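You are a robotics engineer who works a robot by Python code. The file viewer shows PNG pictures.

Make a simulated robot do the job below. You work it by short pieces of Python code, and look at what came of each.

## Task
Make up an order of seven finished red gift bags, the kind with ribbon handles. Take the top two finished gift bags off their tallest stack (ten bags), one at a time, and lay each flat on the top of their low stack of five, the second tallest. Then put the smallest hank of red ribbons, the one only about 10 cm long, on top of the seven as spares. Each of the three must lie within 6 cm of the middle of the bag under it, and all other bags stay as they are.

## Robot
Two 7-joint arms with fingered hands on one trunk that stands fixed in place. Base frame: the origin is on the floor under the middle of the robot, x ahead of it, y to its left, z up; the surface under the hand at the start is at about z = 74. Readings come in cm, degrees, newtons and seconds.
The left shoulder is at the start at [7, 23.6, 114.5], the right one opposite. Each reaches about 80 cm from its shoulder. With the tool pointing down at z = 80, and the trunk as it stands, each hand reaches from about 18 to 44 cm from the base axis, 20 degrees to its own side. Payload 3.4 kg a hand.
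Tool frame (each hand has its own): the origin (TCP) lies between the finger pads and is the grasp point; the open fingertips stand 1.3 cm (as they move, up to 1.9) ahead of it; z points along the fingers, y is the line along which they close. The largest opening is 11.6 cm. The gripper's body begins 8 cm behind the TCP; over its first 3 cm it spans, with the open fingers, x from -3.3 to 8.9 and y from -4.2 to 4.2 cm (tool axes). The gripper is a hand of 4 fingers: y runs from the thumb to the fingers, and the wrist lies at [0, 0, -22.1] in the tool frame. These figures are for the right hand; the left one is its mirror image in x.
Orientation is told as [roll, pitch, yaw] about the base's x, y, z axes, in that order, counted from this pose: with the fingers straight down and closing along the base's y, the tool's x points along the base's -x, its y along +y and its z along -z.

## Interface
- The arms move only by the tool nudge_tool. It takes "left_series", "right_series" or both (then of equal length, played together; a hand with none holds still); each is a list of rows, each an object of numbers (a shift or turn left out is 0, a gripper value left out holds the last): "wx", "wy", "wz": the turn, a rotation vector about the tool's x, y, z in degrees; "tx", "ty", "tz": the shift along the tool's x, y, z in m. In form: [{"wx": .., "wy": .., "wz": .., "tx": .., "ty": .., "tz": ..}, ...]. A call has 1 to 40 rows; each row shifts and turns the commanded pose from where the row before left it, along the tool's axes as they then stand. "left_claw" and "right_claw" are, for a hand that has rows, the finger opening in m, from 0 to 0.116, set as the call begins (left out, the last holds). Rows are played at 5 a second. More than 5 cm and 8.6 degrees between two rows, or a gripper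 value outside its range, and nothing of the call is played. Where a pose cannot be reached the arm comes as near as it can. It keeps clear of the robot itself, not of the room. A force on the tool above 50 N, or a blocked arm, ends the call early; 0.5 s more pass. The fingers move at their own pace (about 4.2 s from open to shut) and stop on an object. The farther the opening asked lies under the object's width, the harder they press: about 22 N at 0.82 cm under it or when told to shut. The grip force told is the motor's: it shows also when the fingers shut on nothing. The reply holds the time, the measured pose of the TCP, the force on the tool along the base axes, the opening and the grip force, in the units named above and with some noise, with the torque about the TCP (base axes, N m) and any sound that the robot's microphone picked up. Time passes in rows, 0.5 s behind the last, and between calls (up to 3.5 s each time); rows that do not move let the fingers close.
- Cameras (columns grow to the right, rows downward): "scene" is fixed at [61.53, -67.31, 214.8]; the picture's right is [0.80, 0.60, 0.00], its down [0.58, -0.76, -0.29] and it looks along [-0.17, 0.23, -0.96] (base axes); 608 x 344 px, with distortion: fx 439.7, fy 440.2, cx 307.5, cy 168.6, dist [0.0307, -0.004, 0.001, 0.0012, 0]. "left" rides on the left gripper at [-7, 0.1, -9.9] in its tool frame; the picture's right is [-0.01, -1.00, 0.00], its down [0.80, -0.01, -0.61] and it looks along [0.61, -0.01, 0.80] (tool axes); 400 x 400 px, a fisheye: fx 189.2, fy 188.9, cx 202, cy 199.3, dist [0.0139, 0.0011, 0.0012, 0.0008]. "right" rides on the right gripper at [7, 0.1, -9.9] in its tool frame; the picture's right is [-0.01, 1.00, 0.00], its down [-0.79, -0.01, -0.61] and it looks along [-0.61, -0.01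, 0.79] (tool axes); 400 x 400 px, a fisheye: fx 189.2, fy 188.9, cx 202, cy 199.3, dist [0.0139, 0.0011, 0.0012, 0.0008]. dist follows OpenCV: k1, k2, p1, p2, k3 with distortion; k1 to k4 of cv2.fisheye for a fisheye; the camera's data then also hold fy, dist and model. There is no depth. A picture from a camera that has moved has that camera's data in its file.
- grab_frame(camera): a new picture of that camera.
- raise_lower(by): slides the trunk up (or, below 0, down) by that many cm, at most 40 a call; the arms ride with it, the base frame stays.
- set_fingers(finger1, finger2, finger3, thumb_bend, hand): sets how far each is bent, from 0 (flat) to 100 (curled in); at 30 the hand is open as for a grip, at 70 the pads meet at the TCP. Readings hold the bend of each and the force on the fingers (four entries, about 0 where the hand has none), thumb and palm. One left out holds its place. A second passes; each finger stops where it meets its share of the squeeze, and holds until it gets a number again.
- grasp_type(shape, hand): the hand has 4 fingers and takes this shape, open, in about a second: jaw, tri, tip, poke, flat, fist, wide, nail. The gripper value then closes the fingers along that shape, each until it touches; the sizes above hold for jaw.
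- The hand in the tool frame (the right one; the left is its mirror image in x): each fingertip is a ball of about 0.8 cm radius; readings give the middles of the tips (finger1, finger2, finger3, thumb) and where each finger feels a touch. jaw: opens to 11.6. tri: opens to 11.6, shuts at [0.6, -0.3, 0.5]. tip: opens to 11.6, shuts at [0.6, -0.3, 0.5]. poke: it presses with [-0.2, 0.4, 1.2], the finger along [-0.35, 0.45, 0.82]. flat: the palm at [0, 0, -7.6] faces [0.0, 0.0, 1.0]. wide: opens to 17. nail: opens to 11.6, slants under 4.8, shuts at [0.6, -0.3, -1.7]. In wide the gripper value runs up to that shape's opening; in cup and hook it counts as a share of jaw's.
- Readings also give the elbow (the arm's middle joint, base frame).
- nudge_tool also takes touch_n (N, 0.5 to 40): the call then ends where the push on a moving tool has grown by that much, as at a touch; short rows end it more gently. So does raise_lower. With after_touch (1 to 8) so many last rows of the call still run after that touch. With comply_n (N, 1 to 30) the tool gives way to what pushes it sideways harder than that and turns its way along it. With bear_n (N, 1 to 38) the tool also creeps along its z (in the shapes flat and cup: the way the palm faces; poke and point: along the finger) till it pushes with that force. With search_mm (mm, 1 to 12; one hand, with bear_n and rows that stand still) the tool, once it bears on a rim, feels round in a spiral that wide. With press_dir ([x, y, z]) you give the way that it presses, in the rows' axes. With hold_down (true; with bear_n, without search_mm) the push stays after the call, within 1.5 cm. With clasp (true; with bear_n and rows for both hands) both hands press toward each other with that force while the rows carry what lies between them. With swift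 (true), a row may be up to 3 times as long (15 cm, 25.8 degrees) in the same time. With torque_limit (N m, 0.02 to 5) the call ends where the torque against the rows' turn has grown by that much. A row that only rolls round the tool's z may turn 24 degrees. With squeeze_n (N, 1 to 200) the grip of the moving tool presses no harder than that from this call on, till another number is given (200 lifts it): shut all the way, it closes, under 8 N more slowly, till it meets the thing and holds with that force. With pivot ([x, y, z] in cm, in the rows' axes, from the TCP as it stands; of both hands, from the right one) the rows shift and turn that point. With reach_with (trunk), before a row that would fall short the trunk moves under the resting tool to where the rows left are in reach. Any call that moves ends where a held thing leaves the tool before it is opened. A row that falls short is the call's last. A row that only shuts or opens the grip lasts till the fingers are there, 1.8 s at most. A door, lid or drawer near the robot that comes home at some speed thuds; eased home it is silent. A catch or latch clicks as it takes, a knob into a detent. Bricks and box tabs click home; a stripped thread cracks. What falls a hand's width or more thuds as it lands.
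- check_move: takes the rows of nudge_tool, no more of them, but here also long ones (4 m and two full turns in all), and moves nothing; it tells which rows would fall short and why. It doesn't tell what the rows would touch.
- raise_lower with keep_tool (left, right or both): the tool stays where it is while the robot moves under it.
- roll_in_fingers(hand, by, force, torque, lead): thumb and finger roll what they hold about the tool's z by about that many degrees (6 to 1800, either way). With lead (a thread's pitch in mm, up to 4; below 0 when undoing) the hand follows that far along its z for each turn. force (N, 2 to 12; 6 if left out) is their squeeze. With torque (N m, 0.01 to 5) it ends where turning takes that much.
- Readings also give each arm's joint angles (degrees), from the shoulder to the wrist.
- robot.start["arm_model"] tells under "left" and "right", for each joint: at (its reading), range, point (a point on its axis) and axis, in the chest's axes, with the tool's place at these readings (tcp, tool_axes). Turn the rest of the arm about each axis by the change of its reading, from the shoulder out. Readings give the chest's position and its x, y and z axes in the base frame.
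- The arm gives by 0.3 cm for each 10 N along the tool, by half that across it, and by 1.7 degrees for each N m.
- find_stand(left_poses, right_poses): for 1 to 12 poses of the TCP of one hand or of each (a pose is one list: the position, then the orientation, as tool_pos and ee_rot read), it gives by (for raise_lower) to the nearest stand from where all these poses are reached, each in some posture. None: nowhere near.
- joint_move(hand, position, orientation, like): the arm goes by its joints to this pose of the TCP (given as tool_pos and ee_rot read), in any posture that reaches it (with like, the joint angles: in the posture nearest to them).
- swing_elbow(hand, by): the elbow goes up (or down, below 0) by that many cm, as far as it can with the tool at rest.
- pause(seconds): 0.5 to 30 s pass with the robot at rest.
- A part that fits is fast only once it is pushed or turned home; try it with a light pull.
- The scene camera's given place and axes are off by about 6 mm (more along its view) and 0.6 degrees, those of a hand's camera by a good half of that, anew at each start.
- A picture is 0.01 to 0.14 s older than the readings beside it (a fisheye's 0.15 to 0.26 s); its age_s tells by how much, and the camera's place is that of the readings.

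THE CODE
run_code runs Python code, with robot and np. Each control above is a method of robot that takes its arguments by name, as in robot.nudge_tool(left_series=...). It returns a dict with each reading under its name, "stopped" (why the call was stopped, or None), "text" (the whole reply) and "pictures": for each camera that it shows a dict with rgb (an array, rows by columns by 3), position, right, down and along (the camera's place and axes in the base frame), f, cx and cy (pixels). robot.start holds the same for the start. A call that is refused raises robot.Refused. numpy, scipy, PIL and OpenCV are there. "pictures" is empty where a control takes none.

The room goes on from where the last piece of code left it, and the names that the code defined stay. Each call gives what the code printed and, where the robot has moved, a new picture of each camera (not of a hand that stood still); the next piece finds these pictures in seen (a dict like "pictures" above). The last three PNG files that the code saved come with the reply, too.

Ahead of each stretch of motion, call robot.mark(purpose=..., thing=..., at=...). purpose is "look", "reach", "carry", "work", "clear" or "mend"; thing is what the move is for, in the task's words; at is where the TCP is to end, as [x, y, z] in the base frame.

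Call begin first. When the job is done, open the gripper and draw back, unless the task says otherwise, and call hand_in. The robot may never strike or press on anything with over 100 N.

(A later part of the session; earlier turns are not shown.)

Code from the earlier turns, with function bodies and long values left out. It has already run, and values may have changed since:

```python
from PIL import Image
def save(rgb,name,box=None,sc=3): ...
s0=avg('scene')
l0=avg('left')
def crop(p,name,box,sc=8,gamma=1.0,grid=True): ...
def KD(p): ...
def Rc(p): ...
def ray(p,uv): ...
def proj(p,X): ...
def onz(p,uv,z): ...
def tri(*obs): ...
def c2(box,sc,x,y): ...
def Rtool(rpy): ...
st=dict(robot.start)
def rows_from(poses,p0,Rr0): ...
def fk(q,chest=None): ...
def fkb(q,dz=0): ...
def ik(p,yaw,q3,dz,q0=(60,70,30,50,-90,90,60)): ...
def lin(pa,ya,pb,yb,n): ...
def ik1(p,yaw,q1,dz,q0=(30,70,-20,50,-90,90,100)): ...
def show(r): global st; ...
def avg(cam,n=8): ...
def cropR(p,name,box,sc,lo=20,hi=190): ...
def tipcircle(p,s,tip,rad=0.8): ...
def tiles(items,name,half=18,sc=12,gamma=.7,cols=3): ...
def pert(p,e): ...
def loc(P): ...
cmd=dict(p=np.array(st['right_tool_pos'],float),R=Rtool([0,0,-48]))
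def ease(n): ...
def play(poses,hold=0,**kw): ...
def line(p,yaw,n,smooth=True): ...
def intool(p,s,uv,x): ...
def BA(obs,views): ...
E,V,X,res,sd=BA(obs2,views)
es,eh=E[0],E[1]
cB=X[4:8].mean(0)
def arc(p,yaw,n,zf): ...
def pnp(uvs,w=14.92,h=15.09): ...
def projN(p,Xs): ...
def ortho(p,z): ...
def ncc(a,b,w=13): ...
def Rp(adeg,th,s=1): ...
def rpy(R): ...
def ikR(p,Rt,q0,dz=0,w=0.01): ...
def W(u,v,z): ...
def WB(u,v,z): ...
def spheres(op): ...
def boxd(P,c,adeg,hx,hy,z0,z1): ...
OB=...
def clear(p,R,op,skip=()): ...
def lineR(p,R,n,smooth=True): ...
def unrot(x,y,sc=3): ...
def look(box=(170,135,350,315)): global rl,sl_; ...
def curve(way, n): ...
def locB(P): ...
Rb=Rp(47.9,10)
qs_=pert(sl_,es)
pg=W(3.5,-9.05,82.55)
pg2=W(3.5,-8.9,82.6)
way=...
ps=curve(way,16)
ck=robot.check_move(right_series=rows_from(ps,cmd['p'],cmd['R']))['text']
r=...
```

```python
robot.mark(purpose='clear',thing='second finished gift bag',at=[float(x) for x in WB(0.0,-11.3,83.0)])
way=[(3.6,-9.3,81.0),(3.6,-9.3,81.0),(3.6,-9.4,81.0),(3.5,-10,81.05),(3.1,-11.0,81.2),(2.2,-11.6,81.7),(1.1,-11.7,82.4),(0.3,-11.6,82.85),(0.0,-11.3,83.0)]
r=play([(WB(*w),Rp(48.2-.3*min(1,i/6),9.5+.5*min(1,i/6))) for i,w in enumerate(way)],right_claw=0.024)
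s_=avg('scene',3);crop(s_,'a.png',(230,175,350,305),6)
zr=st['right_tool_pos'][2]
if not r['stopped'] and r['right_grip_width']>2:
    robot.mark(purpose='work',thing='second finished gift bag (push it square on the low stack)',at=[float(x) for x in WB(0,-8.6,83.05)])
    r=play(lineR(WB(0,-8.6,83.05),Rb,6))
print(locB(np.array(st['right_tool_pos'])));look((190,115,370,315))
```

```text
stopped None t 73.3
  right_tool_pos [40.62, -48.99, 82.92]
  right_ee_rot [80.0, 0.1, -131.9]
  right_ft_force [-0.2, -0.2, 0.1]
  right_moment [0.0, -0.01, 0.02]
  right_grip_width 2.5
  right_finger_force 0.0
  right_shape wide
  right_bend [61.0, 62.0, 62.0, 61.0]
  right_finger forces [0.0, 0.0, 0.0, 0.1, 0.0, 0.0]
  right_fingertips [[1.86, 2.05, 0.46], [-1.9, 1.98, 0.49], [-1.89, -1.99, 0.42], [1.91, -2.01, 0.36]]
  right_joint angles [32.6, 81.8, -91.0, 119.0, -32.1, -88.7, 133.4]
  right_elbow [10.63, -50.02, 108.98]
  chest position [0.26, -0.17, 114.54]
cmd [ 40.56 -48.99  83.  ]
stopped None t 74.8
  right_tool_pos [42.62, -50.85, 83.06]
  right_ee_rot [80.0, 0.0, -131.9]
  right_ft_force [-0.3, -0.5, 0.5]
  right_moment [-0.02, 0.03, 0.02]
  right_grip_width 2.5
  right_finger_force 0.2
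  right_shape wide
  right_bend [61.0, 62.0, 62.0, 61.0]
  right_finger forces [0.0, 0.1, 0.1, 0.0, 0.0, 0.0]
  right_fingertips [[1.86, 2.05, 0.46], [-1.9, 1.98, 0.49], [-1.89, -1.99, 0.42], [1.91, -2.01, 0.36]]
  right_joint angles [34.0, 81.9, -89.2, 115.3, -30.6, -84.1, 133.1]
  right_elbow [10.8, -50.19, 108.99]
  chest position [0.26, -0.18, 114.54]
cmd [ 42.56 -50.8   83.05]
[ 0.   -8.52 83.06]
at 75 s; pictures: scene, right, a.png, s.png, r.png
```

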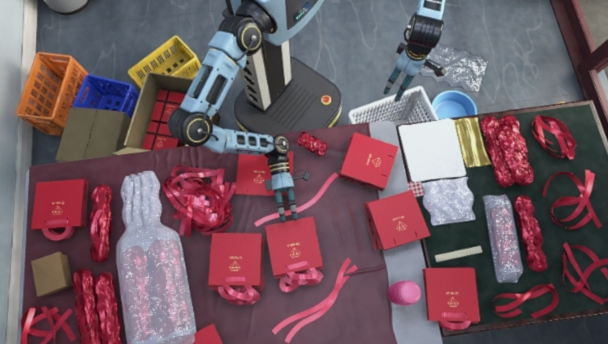

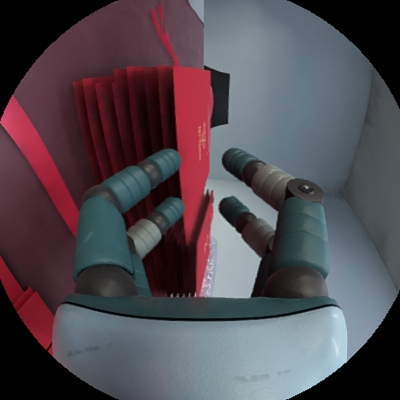

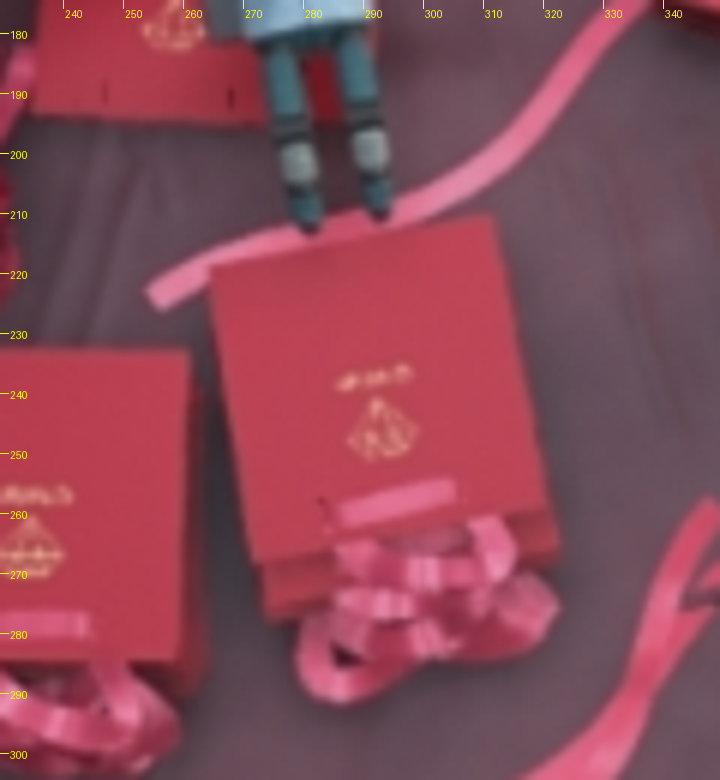

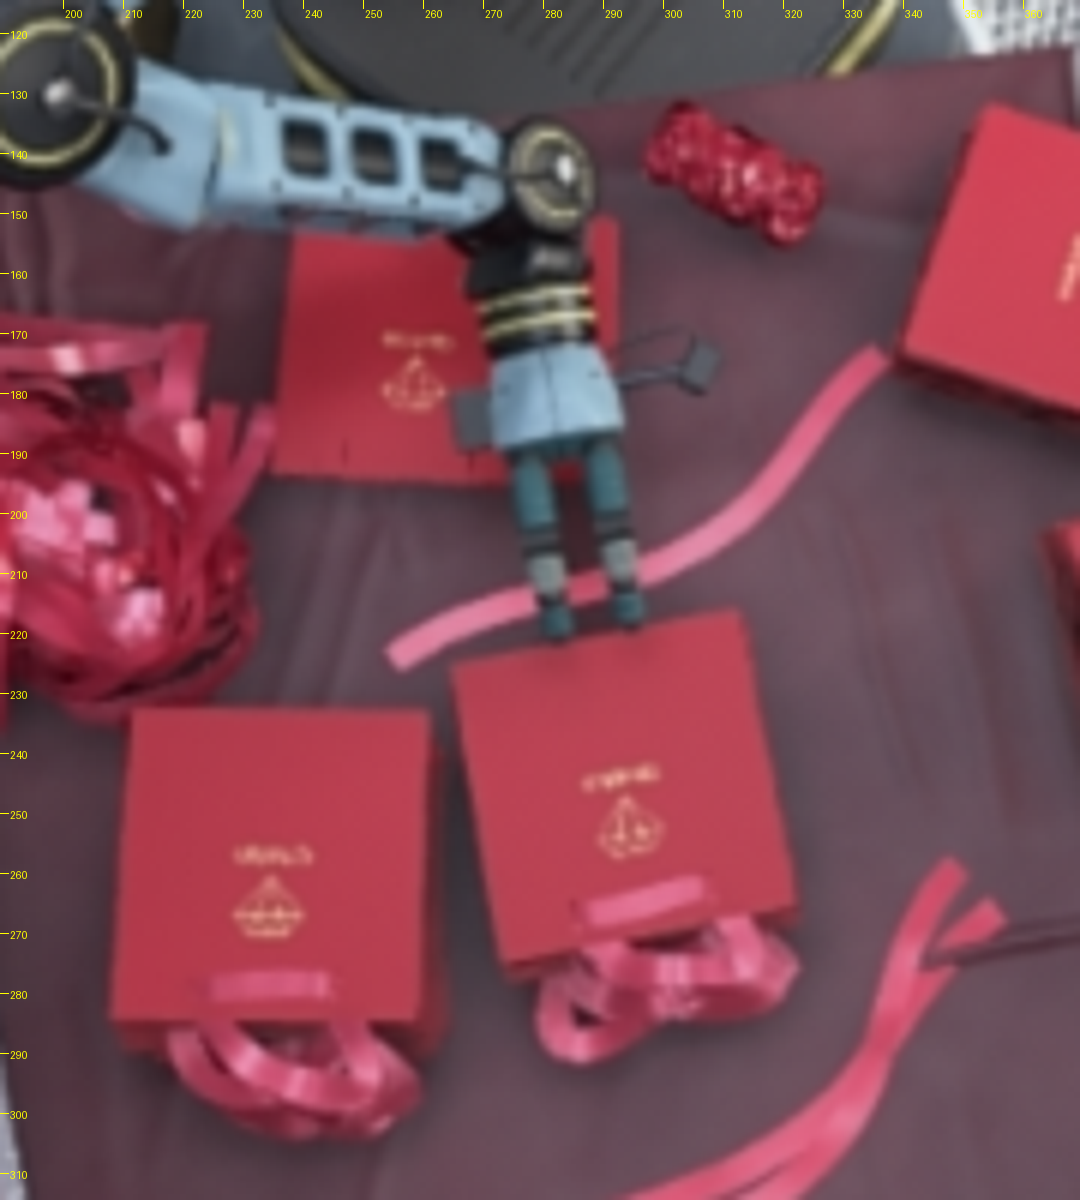

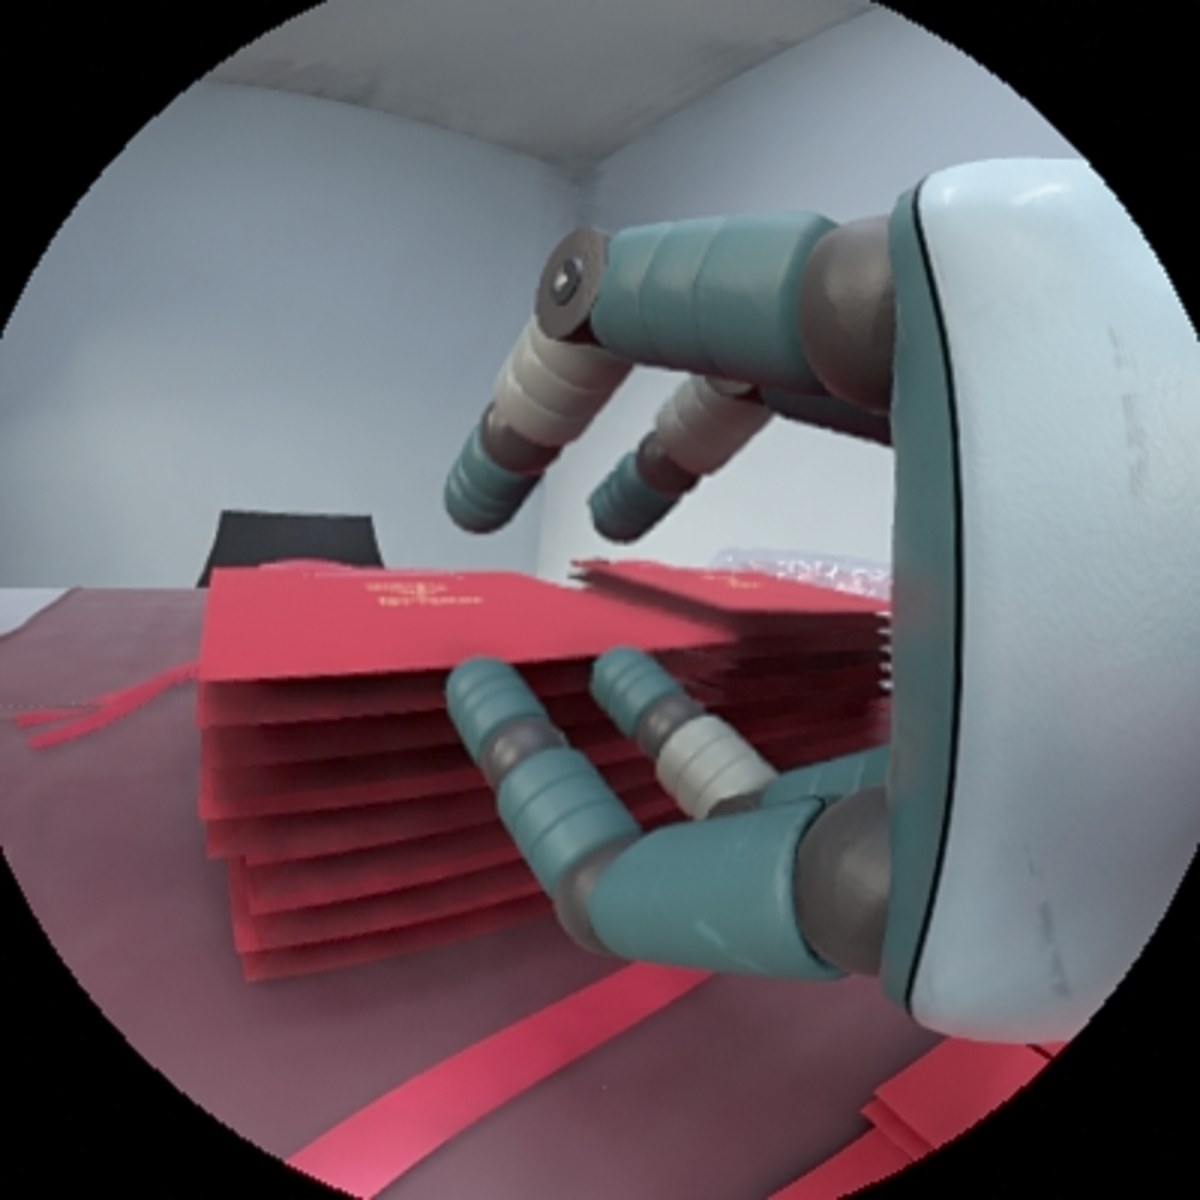

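```python
OB.pop('sec');OB['B']=(cB,47.9,7.7,7.85,74,81.3)
qs_=pert(s0,es)
C=np.array([tri((qs_,(a/3-.5,b/3-.5)),(l0,(c/3-.5,d/3-.5)))[0] for a,b,c,d in [(1066,396,812,432),(1193,437,768,196),(1152,566,992,178),(1019,518,1003,394)]]);print(C)
OB['U']=(C.mean(0),np.degrees(np.arctan2(*(C[1]-C[0])[1::-1])),8.2,8.2,74,C[:,2].mean()+.3)
H1=tri((qs_,(299.5,136.5)),(V['r0'],(306,70)));H2=tri((qs_,(324,150.5)),(V['r0'],(307,120)));print(H1,H2)
ph=np.array([32.4,-25.8,84.5])
robot.mark(purpose='reach',thing='smallest hank of red ribbons',at=[32.4,-25.8,76.3])
way=[(cmd['p'],47.9,10),(WB(0.2,-11.5,84),46.5,16),(WB(3,-19,86.5),35,45),(WB(8.5,-28.5,86.5),16,78),(ph,8,90)]
ps=curve(way,22)
qq=np.array(st['right_joint angles'])
for p,R in ps[1::2]:
    qq,e,el=ikR(p,R,qq);print(p,qq.round(),round(e,2),min(clear(p,R,2.5).items(),key=lambda t:t[1]))
rows=rows_from(ps,cmd['p'],cmd['R']);print(max(np.linalg.norm([w['wx'],w['wy'],w['wz']]) for w in rows))
ck=robot.check_move(right_series=rows)['text'];print(ck)
```

```text
[[ 42.19 -14.72  79.65]
 [ 56.35 -10.23  79.89]
 [ 60.81 -24.8   79.67]
 [ 46.5  -29.13  79.59]]
(array([ 27.71, -25.99,  75.68]), [np.float64(0.17756847284741323), np.float64(0.1775684728474054)]) (array([ 37.24, -25.11,  76.77]), [np.float64(0.15297981663740098), np.float64(0.15297981663739696)])
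[ 42.15 -50.43  83.23] [ 34.  83. -89. 117. -29. -84. 132.] 0.0 ('B', 0.4)
[ 41.02 -49.3   83.75] [ 35.  85. -89. 122. -26. -84. 130.] 0.0 ('B', 2.1)
[ 39.6  -47.3   84.64] [ 36.  88. -87. 130. -16. -85. 126.] 0.01 ('B', 4.8)
[ 38.09 -44.44  85.92] [ 41.  90. -82. 138.   4. -88. 120.] 0.01 ('B', 8.1)
[ 36.61 -41.    86.5 ] [ 47.  89. -76. 141.  27. -92. 117.] 0.12 ('table', 9.1)
[ 35.24 -37.21  86.5 ] [ 51.  85. -71. 140.  46. -95. 121.] 0.01 ('hank', 8.4)
[ 34.1  -33.47  86.5 ] [ 53.  83. -68. 139.  61. -94. 126.] 0.0 ('hank', 6.7)
[ 33.28 -30.27  86.42] [ 53.  81. -67. 138.  70. -92. 132.] 0.0 ('hank', 6.3)
[ 32.77 -27.85  85.55] [ 52.  80. -67. 137.  73. -88. 136.] 0.0 ('hank', 5.6)
[ 32.49 -26.32  84.77] [ 51.  79. -67. 137.  73. -86. 139.] 0.0 ('hank', 4.9)
[ 32.4 -25.8  84.5] [ 51.  79. -67. 137.  73. -85. 140.] 0.0 ('hank', 4.7)
7.705540836842952
every row is in reach
right fingertips at the last pose, as now bent (base frame): [[34.6, -27.5, 84.0], [30.8, -28.1, 84.0], [30.3, -24.1, 84.1], [34.0, -23.6, 84.1]]
at 75 s; pictures: scene
```

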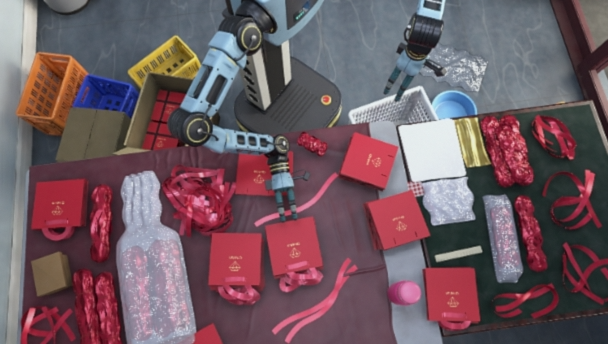

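```python
ph=np.array([32.4,-25.7,83.0])
way=[(cmd['p'],47.9,10),(WB(0.2,-11.5,83.6),46.5,16),(WB(3.5,-18.5,84.6),35,45),(WB(8.7,-28.3,84.4),16,78),(ph,8,90)]
ps=curve(way,21)
ck=robot.check_move(right_series=rows_from(ps,cmd['p'],cmd['R']))['text'];print(ck)
if ck.startswith('every'):
    r=play(ps);rh=avg('right',5);sh_=avg('scene',3);sth=dict(st)
    crop(rh,'r.png',(0,0,400,400),3,.8)
```

```text
every row is in reach
right fingertips at the last pose, as now bent (base frame): [[34.6, -27.4, 82.4], [30.8, -28.0, 82.4], [30.2, -24.0, 82.5], [34.0, -23.5, 82.5]]
stopped None t 79.6
  right_tool_pos [32.32, -25.66, 82.9]
  right_ee_rot [0.1, -0.2, -172.1]
  right_ft_force [0.0, -0.5, 0.1]
  right_moment [-0.01, 0.03, -0.02]
  right_grip_width 2.51
  right_finger_force 0.0
  right_shape wide
  right_bend [61.0, 62.0, 62.0, 61.0]
  right_finger forces [0.1, 0.1, 0.0, 0.1, 0.0, 0.0]
  right_fingertips [[1.86, 2.05, 0.46], [-1.9, 1.98, 0.49], [-1.89, -1.99, 0.42], [1.91, -2.01, 0.36]]
  right_joint angles [50.8, 77.5, -70.6, 136.4, 70.5, -83.0, 140.8]
  right_elbow [14.31, -49.56, 109.97]
  chest position [0.26, -0.1, 114.56]
cmd [ 32.4 -25.7  83. ]
at 80 s; pictures: scene, right, r.png
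```

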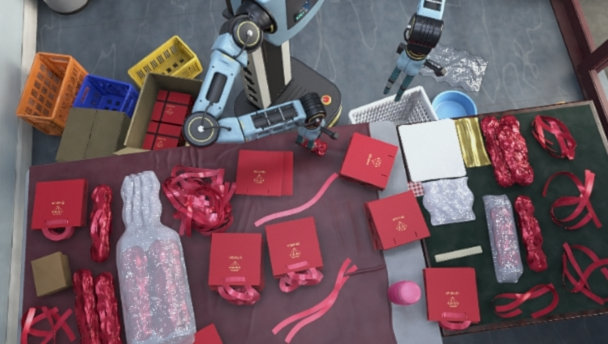

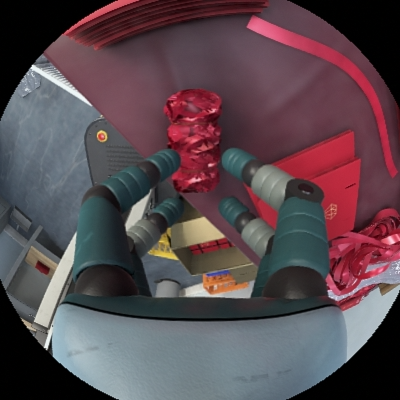

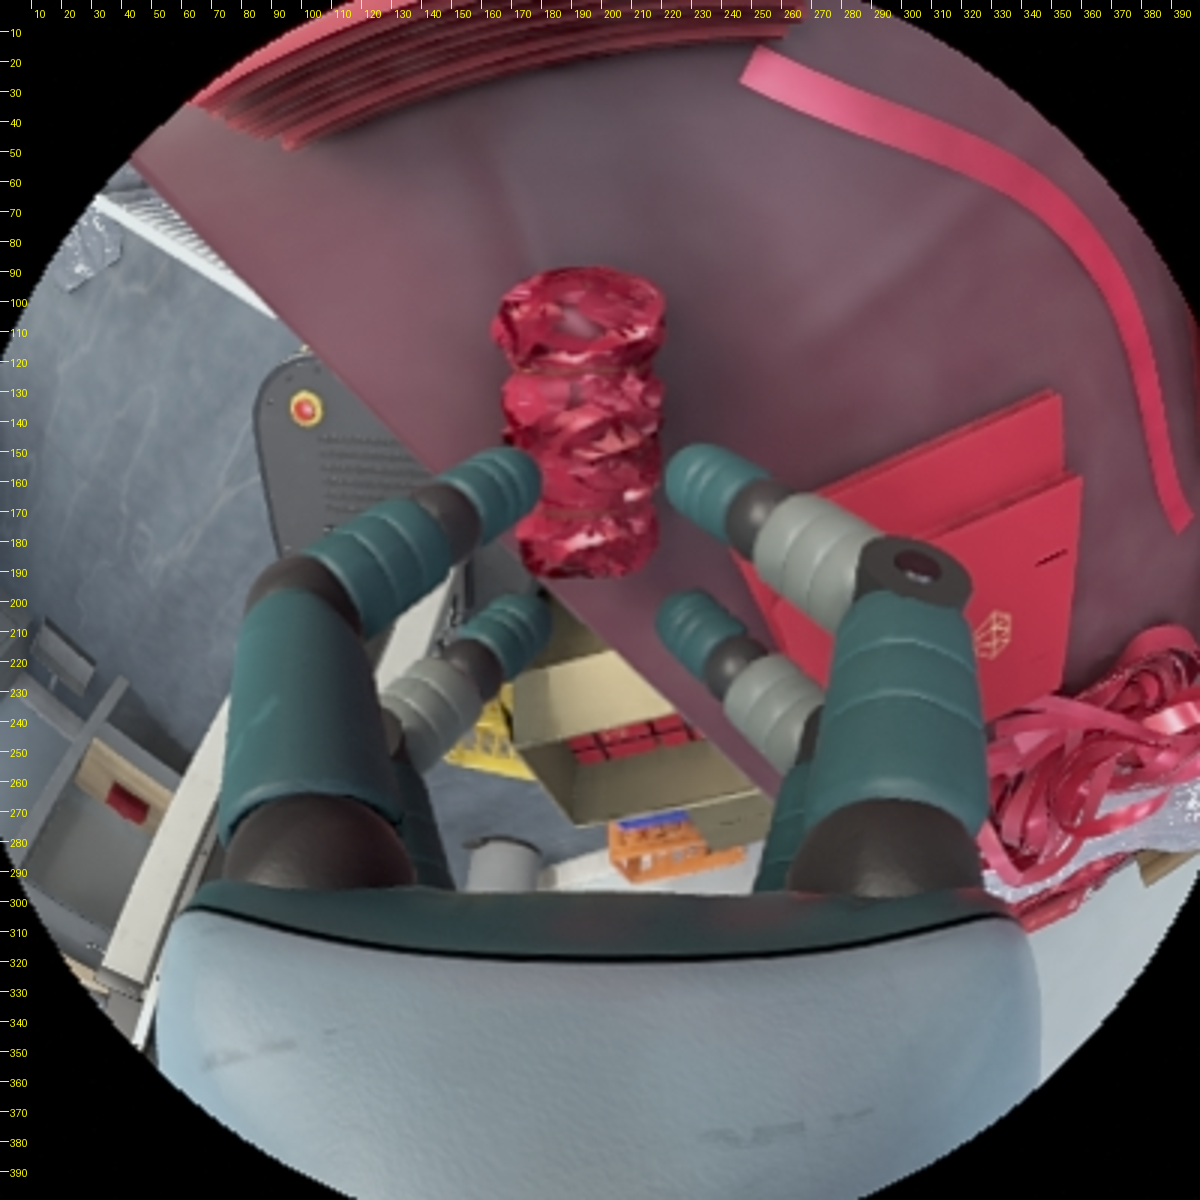

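```python
q=pert(rh,eh)
for z in (75.8,76.5):
    pts=[onz(q,uv,z) for uv in [(163,108),(221,103),(166.5,133),(220.5,133),(172,180),(219.5,178),(192,88),(196,192)]]
    print(z,[(pts[i]+pts[i+1])/2 for i in (0,2,4,6)],[round(np.linalg.norm(pts[i]-pts[i+1]),2) for i in (0,2,4,6)])
print(tri((q,(194,145)),(V['r0'],(307,95)),(pert(s0,es),(311.7,143.3))))
print('ribbon',tri((q,(249,20.5)),(V['r0'],(840/3-.5,453/3-.5)),(pert(s0,es),(1010/3-.5,524/3-.5))))
```

```text
75.8 [array([ 36.57, -24.36,  75.8 ]), array([ 34.01, -24.81,  75.8 ]), array([ 29.05, -25.6 ,  75.8 ]), array([ 32.73, -25.02,  75.8 ])] [np.float64(5.06), np.float64(4.96), np.float64(4.98), np.float64(10.8)]
76.5 [array([ 36.69, -24.38,  76.5 ]), array([ 34.23, -24.81,  76.5 ]), array([ 29.48, -25.57,  76.5 ]), array([ 33.01, -25.02,  76.5 ])] [np.float64(4.85), np.float64(4.75), np.float64(4.78), np.float64(10.35)]
(array([ 32.44, -25.08,  75.25]), [np.float64(0.14154579000659612), np.float64(0.12147864982126416), np.float64(0.24787479009200686)])
ribbon (array([ 45.15, -28.39,  73.94]), [np.float64(0.3117582271809709), np.float64(0.1811289860801122), np.float64(0.27698981117540805)])
at 80 s; pictures: none, as the robot has not moved
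```

```python
pgh=np.array([32.75,-25.08,76.1])
robot.mark(purpose='reach',thing='smallest hank of red ribbons',at=[float(x) for x in pgh])
r=play(curve([(cmd['p'],8,90),(np.array([32.7,-25.15,80]),9.2,90),(pgh,9.4,90)],9),right_claw=0.08,squeeze_n=12)
if not r['stopped'] and r['right_ft_force'][2]<3:
    r=play([],hold=11,right_claw=0.0,squeeze_n=12)
rh2=avg('right',2);crop(rh2,'r.png',(0,0,400,400),3,.8)
```

```text
stopped None t 81.7
  right_tool_pos [32.62, -25.08, 76.15]
  right_ee_rot [0.2, 0.0, -170.5]
  right_ft_force [0.5, -0.4, 0.5]
  right_moment [-0.02, 0.0, 0.02]
  right_grip_width 7.91
  right_finger_force 0.2
  right_shape wide
  right_bend [43.0, 43.0, 43.0, 43.0]
  right_finger forces [0.1, 0.1, 0.0, 0.0, 0.0, 0.0]
  right_fingertips [[1.86, 4.75, 0.51], [-1.83, 4.8, 0.5], [-1.98, -4.86, 0.43], [1.91, -4.77, 0.43]]
  right_joint angles [44.1, 71.6, -75.6, 128.9, 60.0, -76.4, 139.7]
  right_elbow [15.58, -48.83, 106.75]
  chest position [0.26, -0.1, 114.56]
cmd [ 32.75 -25.08  76.1 ]
stopped None t 85.9
  right_tool_pos [32.62, -25.09, 76.13]
  right_ee_rot [0.2, 0.1, -170.5]
  right_ft_force [0.8, 0.1, -0.3]
  right_mean force [0.02, 0.13, 0.02]
  right_moment [-0.01, 0.0, -0.01]
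  right_grip_width 3.77
  right_finger_force 11.6
  right_shape wide
  right_bend [56.0, 57.0, 58.0, 58.0]
  right_finger forces [9.3, 9.0, 9.2, 0.0, 9.4, 0.0]
  right_fingertips [[1.85, 2.89, 0.38], [-1.94, 2.7, 0.45], [-1.86, -2.48, 0.44], [1.95, -2.44, 0.32]]
  right_touch [[1.91, 2.3, 0.36], [-1.84, 2.2, 0.42], [-1.82, -1.99, 0.44], [1.77, -1.75, 0.37]]
  right_joint angles [44.1, 71.6, -75.6, 128.9, 59.9, -76.4, 139.7]
  right_elbow [15.58, -48.83, 106.75]
  chest position [0.27, -0.1, 114.56]
cmd [ 32.75 -25.08  76.1 ]
at 86 s; pictures: scene, right, r.png
```

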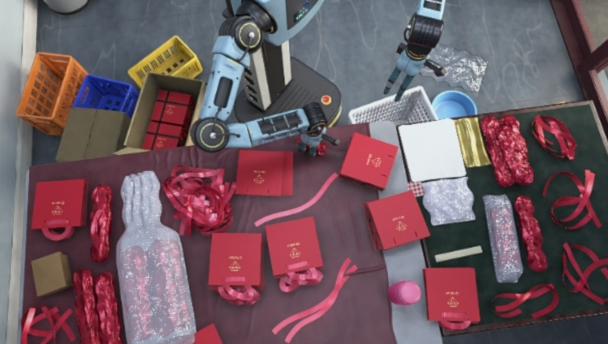

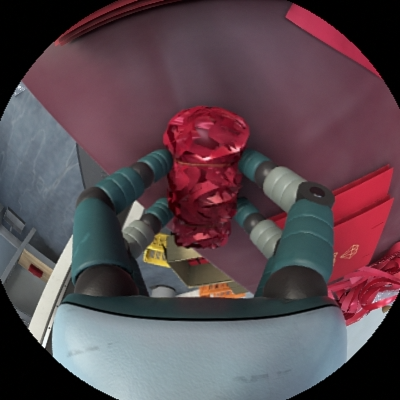

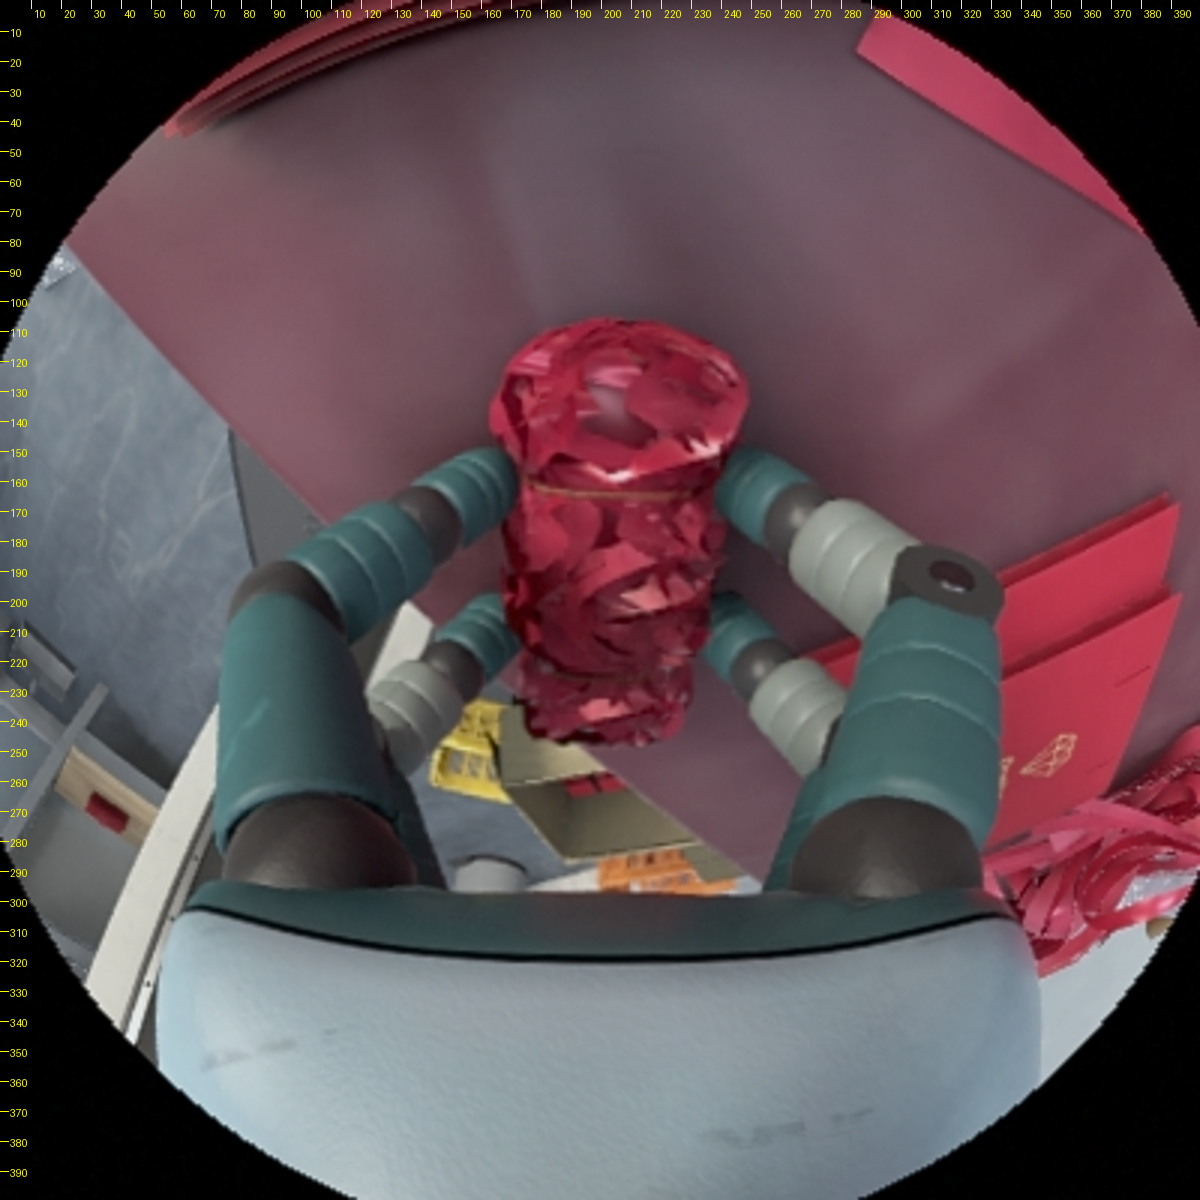

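```python
pp=WB(0,-0.7,84.2)
robot.mark(purpose='carry',thing='smallest hank of red ribbons',at=[float(pp[0]),float(pp[1]),83.3])
way=[(cmd['p'],9.4,90),(np.array([33,-25.8,80]),8,90),(np.array([36.5,-33,85.8]),-4,90),(np.array([43,-45.5,87]),-26,90),(WB(0.2,-2,86.3),-40.5,90),(pp,-42,90)]
ps=curve(way,20)
ck=robot.check_move(right_series=rows_from(ps+[(WB(0,-0.7,82.6),ps[-1][1])],cmd['p'],cmd['R']))['text'];print(ck)
if ck.startswith('every'):
    r=play(ps)
    if not r['stopped']:
        r=play(lineR(WB(0,-0.7,82.8),cmd['R'],7,False),touch_n=2.0)
rh3=avg('right',3);crop(rh3,'r.png',(0,0,400,400),3,.8);print(locB(np.array(st['right_tool_pos'])))
```

```text
every row is in reach
right fingertips at the last pose, as now bent (base frame): [[47.9, -59.5, 82.2], [45.2, -56.8, 82.2], [48.7, -53.0, 82.2], [51.5, -55.6, 82.2]]
stopped None t 90.5
  right_tool_pos [48.42, -56.01, 84.21]
  right_ee_rot [0.0, 0.0, 138.2]
  right_ft_force [0.9, -0.2, 0.4]
  right_moment [-0.02, 0.02, 0.01]
  right_grip_width 3.77
  right_finger_force 11.9
  right_shape wide
  right_bend [56.0, 57.0, 58.0, 58.0]
  right_finger forces [9.2, 9.1, 9.3, 0.1, 9.3, 0.0]
  right_fingertips [[1.85, 2.89, 0.38], [-1.94, 2.7, 0.45], [-1.86, -2.48, 0.44], [1.95, -2.44, 0.32]]
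  right_touch [[1.95, 2.23, 0.39], [-1.8, 2.27, 0.34], [-1.88, -1.99, 0.43], [1.79, -1.86, 0.38]]
  right_joint angles [60.9, 67.5, -62.0, 60.1, 80.1, -85.2, 122.1]
  right_elbow [18.6, -48.05, 109.58]
  chest position [0.34, -0.28, 114.64]
cmd [ 48.42 -56.1   84.2 ]
time: 92.2
left_tool_pos: [47.47, -1.5, 103.65]
left_ee_rot: [0.0, 0.0, 0.0]
left_ft_force: [-0.4, -0.8, -0.2]
left_moment: [0.01, 0.0, 0.02]
left_grip_width: 11.57
left_finger_force: 0.2
left_shape: jaw
left_bend: [30.0, 30.0, 30.0, 30.0]
left_finger forces: [0.0, 0.0, 0.1, 0.0, 0.1, 0.0]
left_fingertips: [[-1.95, 6.66, 0.57], [1.93, 6.57, 0.47], [1.82, -6.54, 0.47], [-1.83, -6.64, 0.49]]
left_joint angles: [93.1, 8.3, -73.1, 77.6, -90.8, 107.6, -20.4]
left_elbow: [34.46, 25.06, 116.83]
right_tool_pos: [48.39, -56.18, 83.42]
right_ee_rot: [0.1, 0.0, 138.2]
right_ft_force: [0.0, 0.3, -0.8]
right_moment: [0.04, -0.02, 0.0]
right_grip_width: 3.77
right_finger_force: 12.5
right_shape: wide
right_bend: [56.0, 57.0, 58.0, 58.0]
right_finger forces: [9.3, 9.6, 9.6, 0.0, 9.4, 0.1]
right_fingertips: [[1.85, 2.89, 0.38], [-1.94, 2.7, 0.45], [-1.86, -2.48, 0.44], [1.95, -2.44, 0.32]]
right_touch: [[1.96, 2.26, 0.42], [-1.78, 2.16, 0.36], [-1.86, -2.03, 0.38], [1.79, -1.72, 0.35]]
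right_joint angles: [60.1, 67.0, -61.9, 59.1, 80.0, -84.3, 121.7]
right_elbow: [19.03, -47.63, 109.39]
right joints allow a turn about the tool's z of: [50.0, -290.0]
trunk travel left (down, up): [-65.3, 28.7]
chest position: [0.35, -0.29, 114.64]
chest axes: [[1.0, 0.0, -0.0031], [0.0, 1.0, 0.002], [0.0031, -0.002, 1.0]]
stopped in row 6 (right hand): the force on the tool changed by as much as was asked; the commanded pose now lies on the row's line, as far along as the tool got
stopped stopped in row 6 (right hand): the force on the tool changed by as much as was asked; the commanded pose now lies on the row's line, as far along as the tool got t 92.2
  right_tool_pos [48.39, -56.18, 83.42]
  right_ee_rot [0.1, 0.0, 138.2]
  right_ft_force [0.0, 0.3, -0.8]
  right_moment [0.04, -0.02, 0.0]
  right_grip_width 3.77
  right_finger_force 12.5
  right_shape wide
  right_bend [56.0, 57.0, 58.0, 58.0]
  right_finger forces [9.3, 9.6, 9.6, 0.0, 9.4, 0.1]
  right_fingertips [[1.85, 2.89, 0.38], [-1.94, 2.7, 0.45], [-1.86, -2.48, 0.44], [1.95, -2.44, 0.32]]
  right_touch [[1.96, 2.26, 0.42], [-1.78, 2.16, 0.36], [-1.86, -2.03, 0.38], [1.79, -1.72, 0.35]]
  right_joint angles [60.1, 67.0, -61.9, 59.1, 80.0, -84.3, 121.7]
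  right_elbow [19.03, -47.63, 109.39]
  chest position [0.35, -0.29, 114.64]
cmd [ 48.39 -56.18  83.42]
[-0.08 -0.67 83.42]
at 92 s; pictures: scene, right, r.png
```

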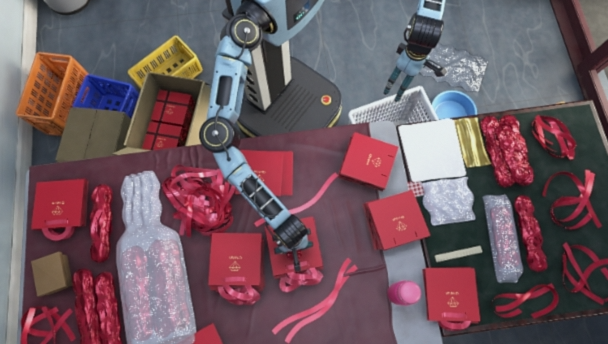

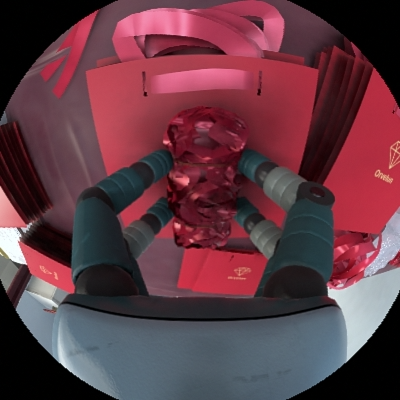

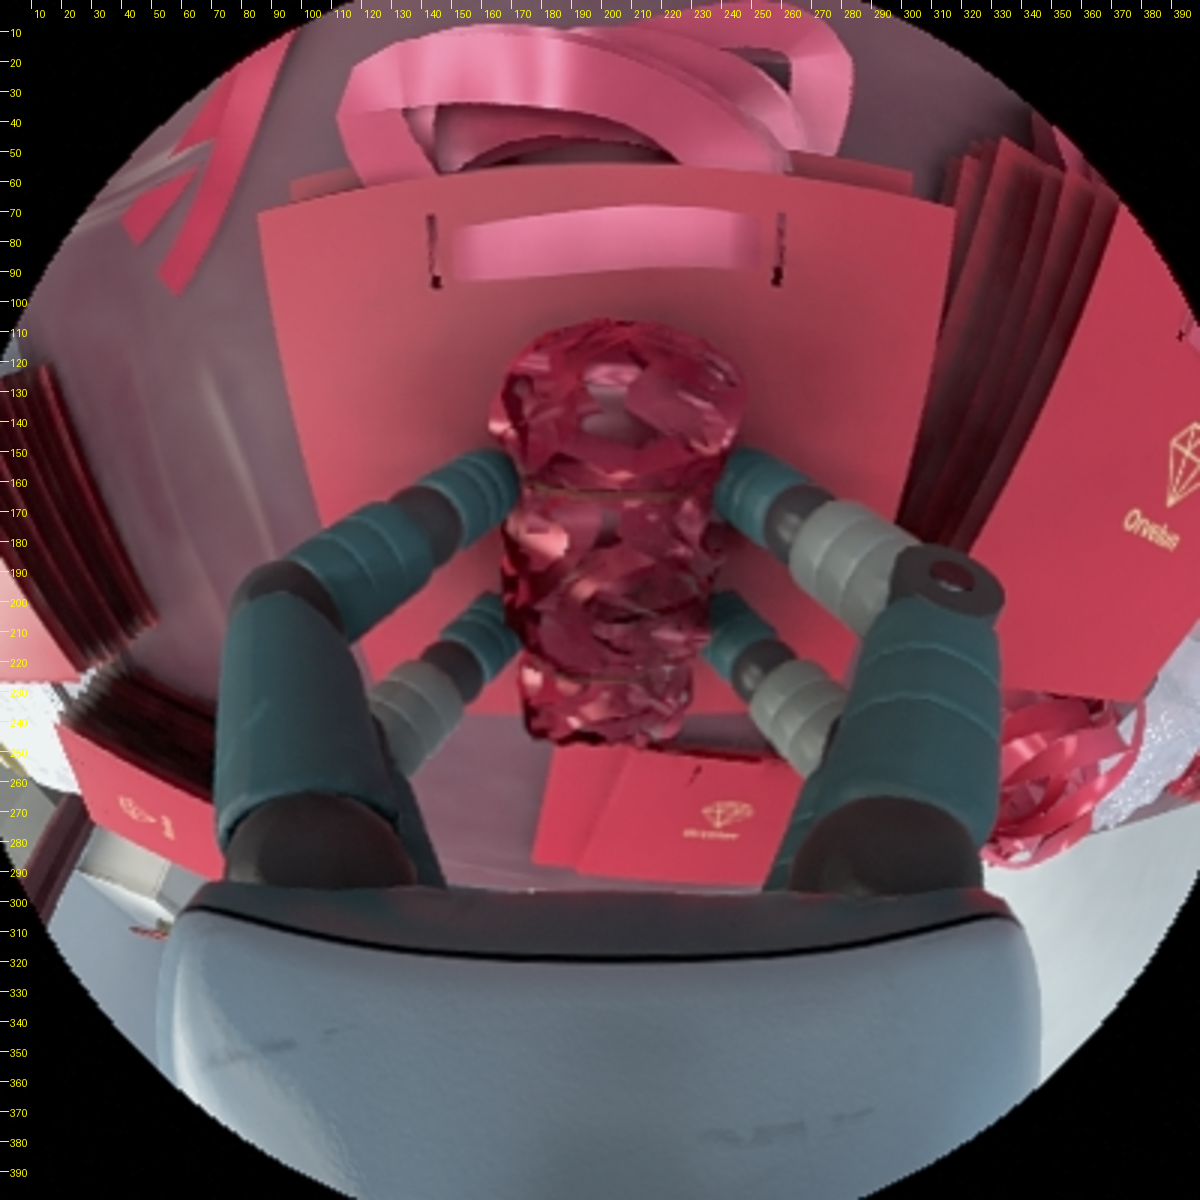

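```python
pend=np.array([40.5,-45.5,96.])
robot.mark(purpose='clear',thing='smallest hank of red ribbons',at=[float(x) for x in pend])
p_=cmd['p'].copy()
ps=[(p_,cmd['R'])]*3+curve([(p_,-42,90),(p_+[-.05,.05,5],-42,90),(p_+[-2,2.5,10],-41,90),(pend,-36,90)],11)
r=play(ps,right_claw=0.09)
sf=avg('scene',8);rf=avg('right',6)
crop(sf,'s.png',(190,185,350,315),8)
crop(rf,'r.png',(0,0,400,400),3,.8)
d=np.abs(sf['rgb'].astype(float)*s0['rgb'].mean()/sf['rgb'].mean()-s0['rgb']).max(2)
Image.fromarray(np.vstack([sf['rgb'],np.dstack([np.clip(d*3,0,255)]*3).astype(np.uint8)])).resize((1216,1376),Image.BICUBIC).save('a.png')
```

```text
stopped None t 96.3
  right_tool_pos [40.6, -45.47, 96.26]
  right_ee_rot [0.0, 0.1, 144.0]
  right_ft_force [-0.5, 0.0, 0.0]
  right_moment [0.03, 0.03, 0.03]
  right_grip_width 9.0
  right_finger_force 0.1
  right_shape wide
  right_bend [39.0, 39.0, 39.0, 40.0]
  right_finger forces [0.1, 0.1, 0.0, 0.1, 0.1, 0.0]
  right_fingertips [[1.91, 5.42, 0.46], [-1.95, 5.28, 0.53], [-1.84, -5.36, 0.52], [1.82, -5.31, 0.44]]
  right_joint angles [62.2, 88.7, -55.1, 104.9, 91.0, -96.9, 142.1]
  right_elbow [10.34, -50.71, 114.65]
  chest position [0.29, -0.25, 114.64]
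cmd [ 40.5 -45.5  96. ]
at 96 s; pictures: scene, right, s.png, r.png, a.png
```

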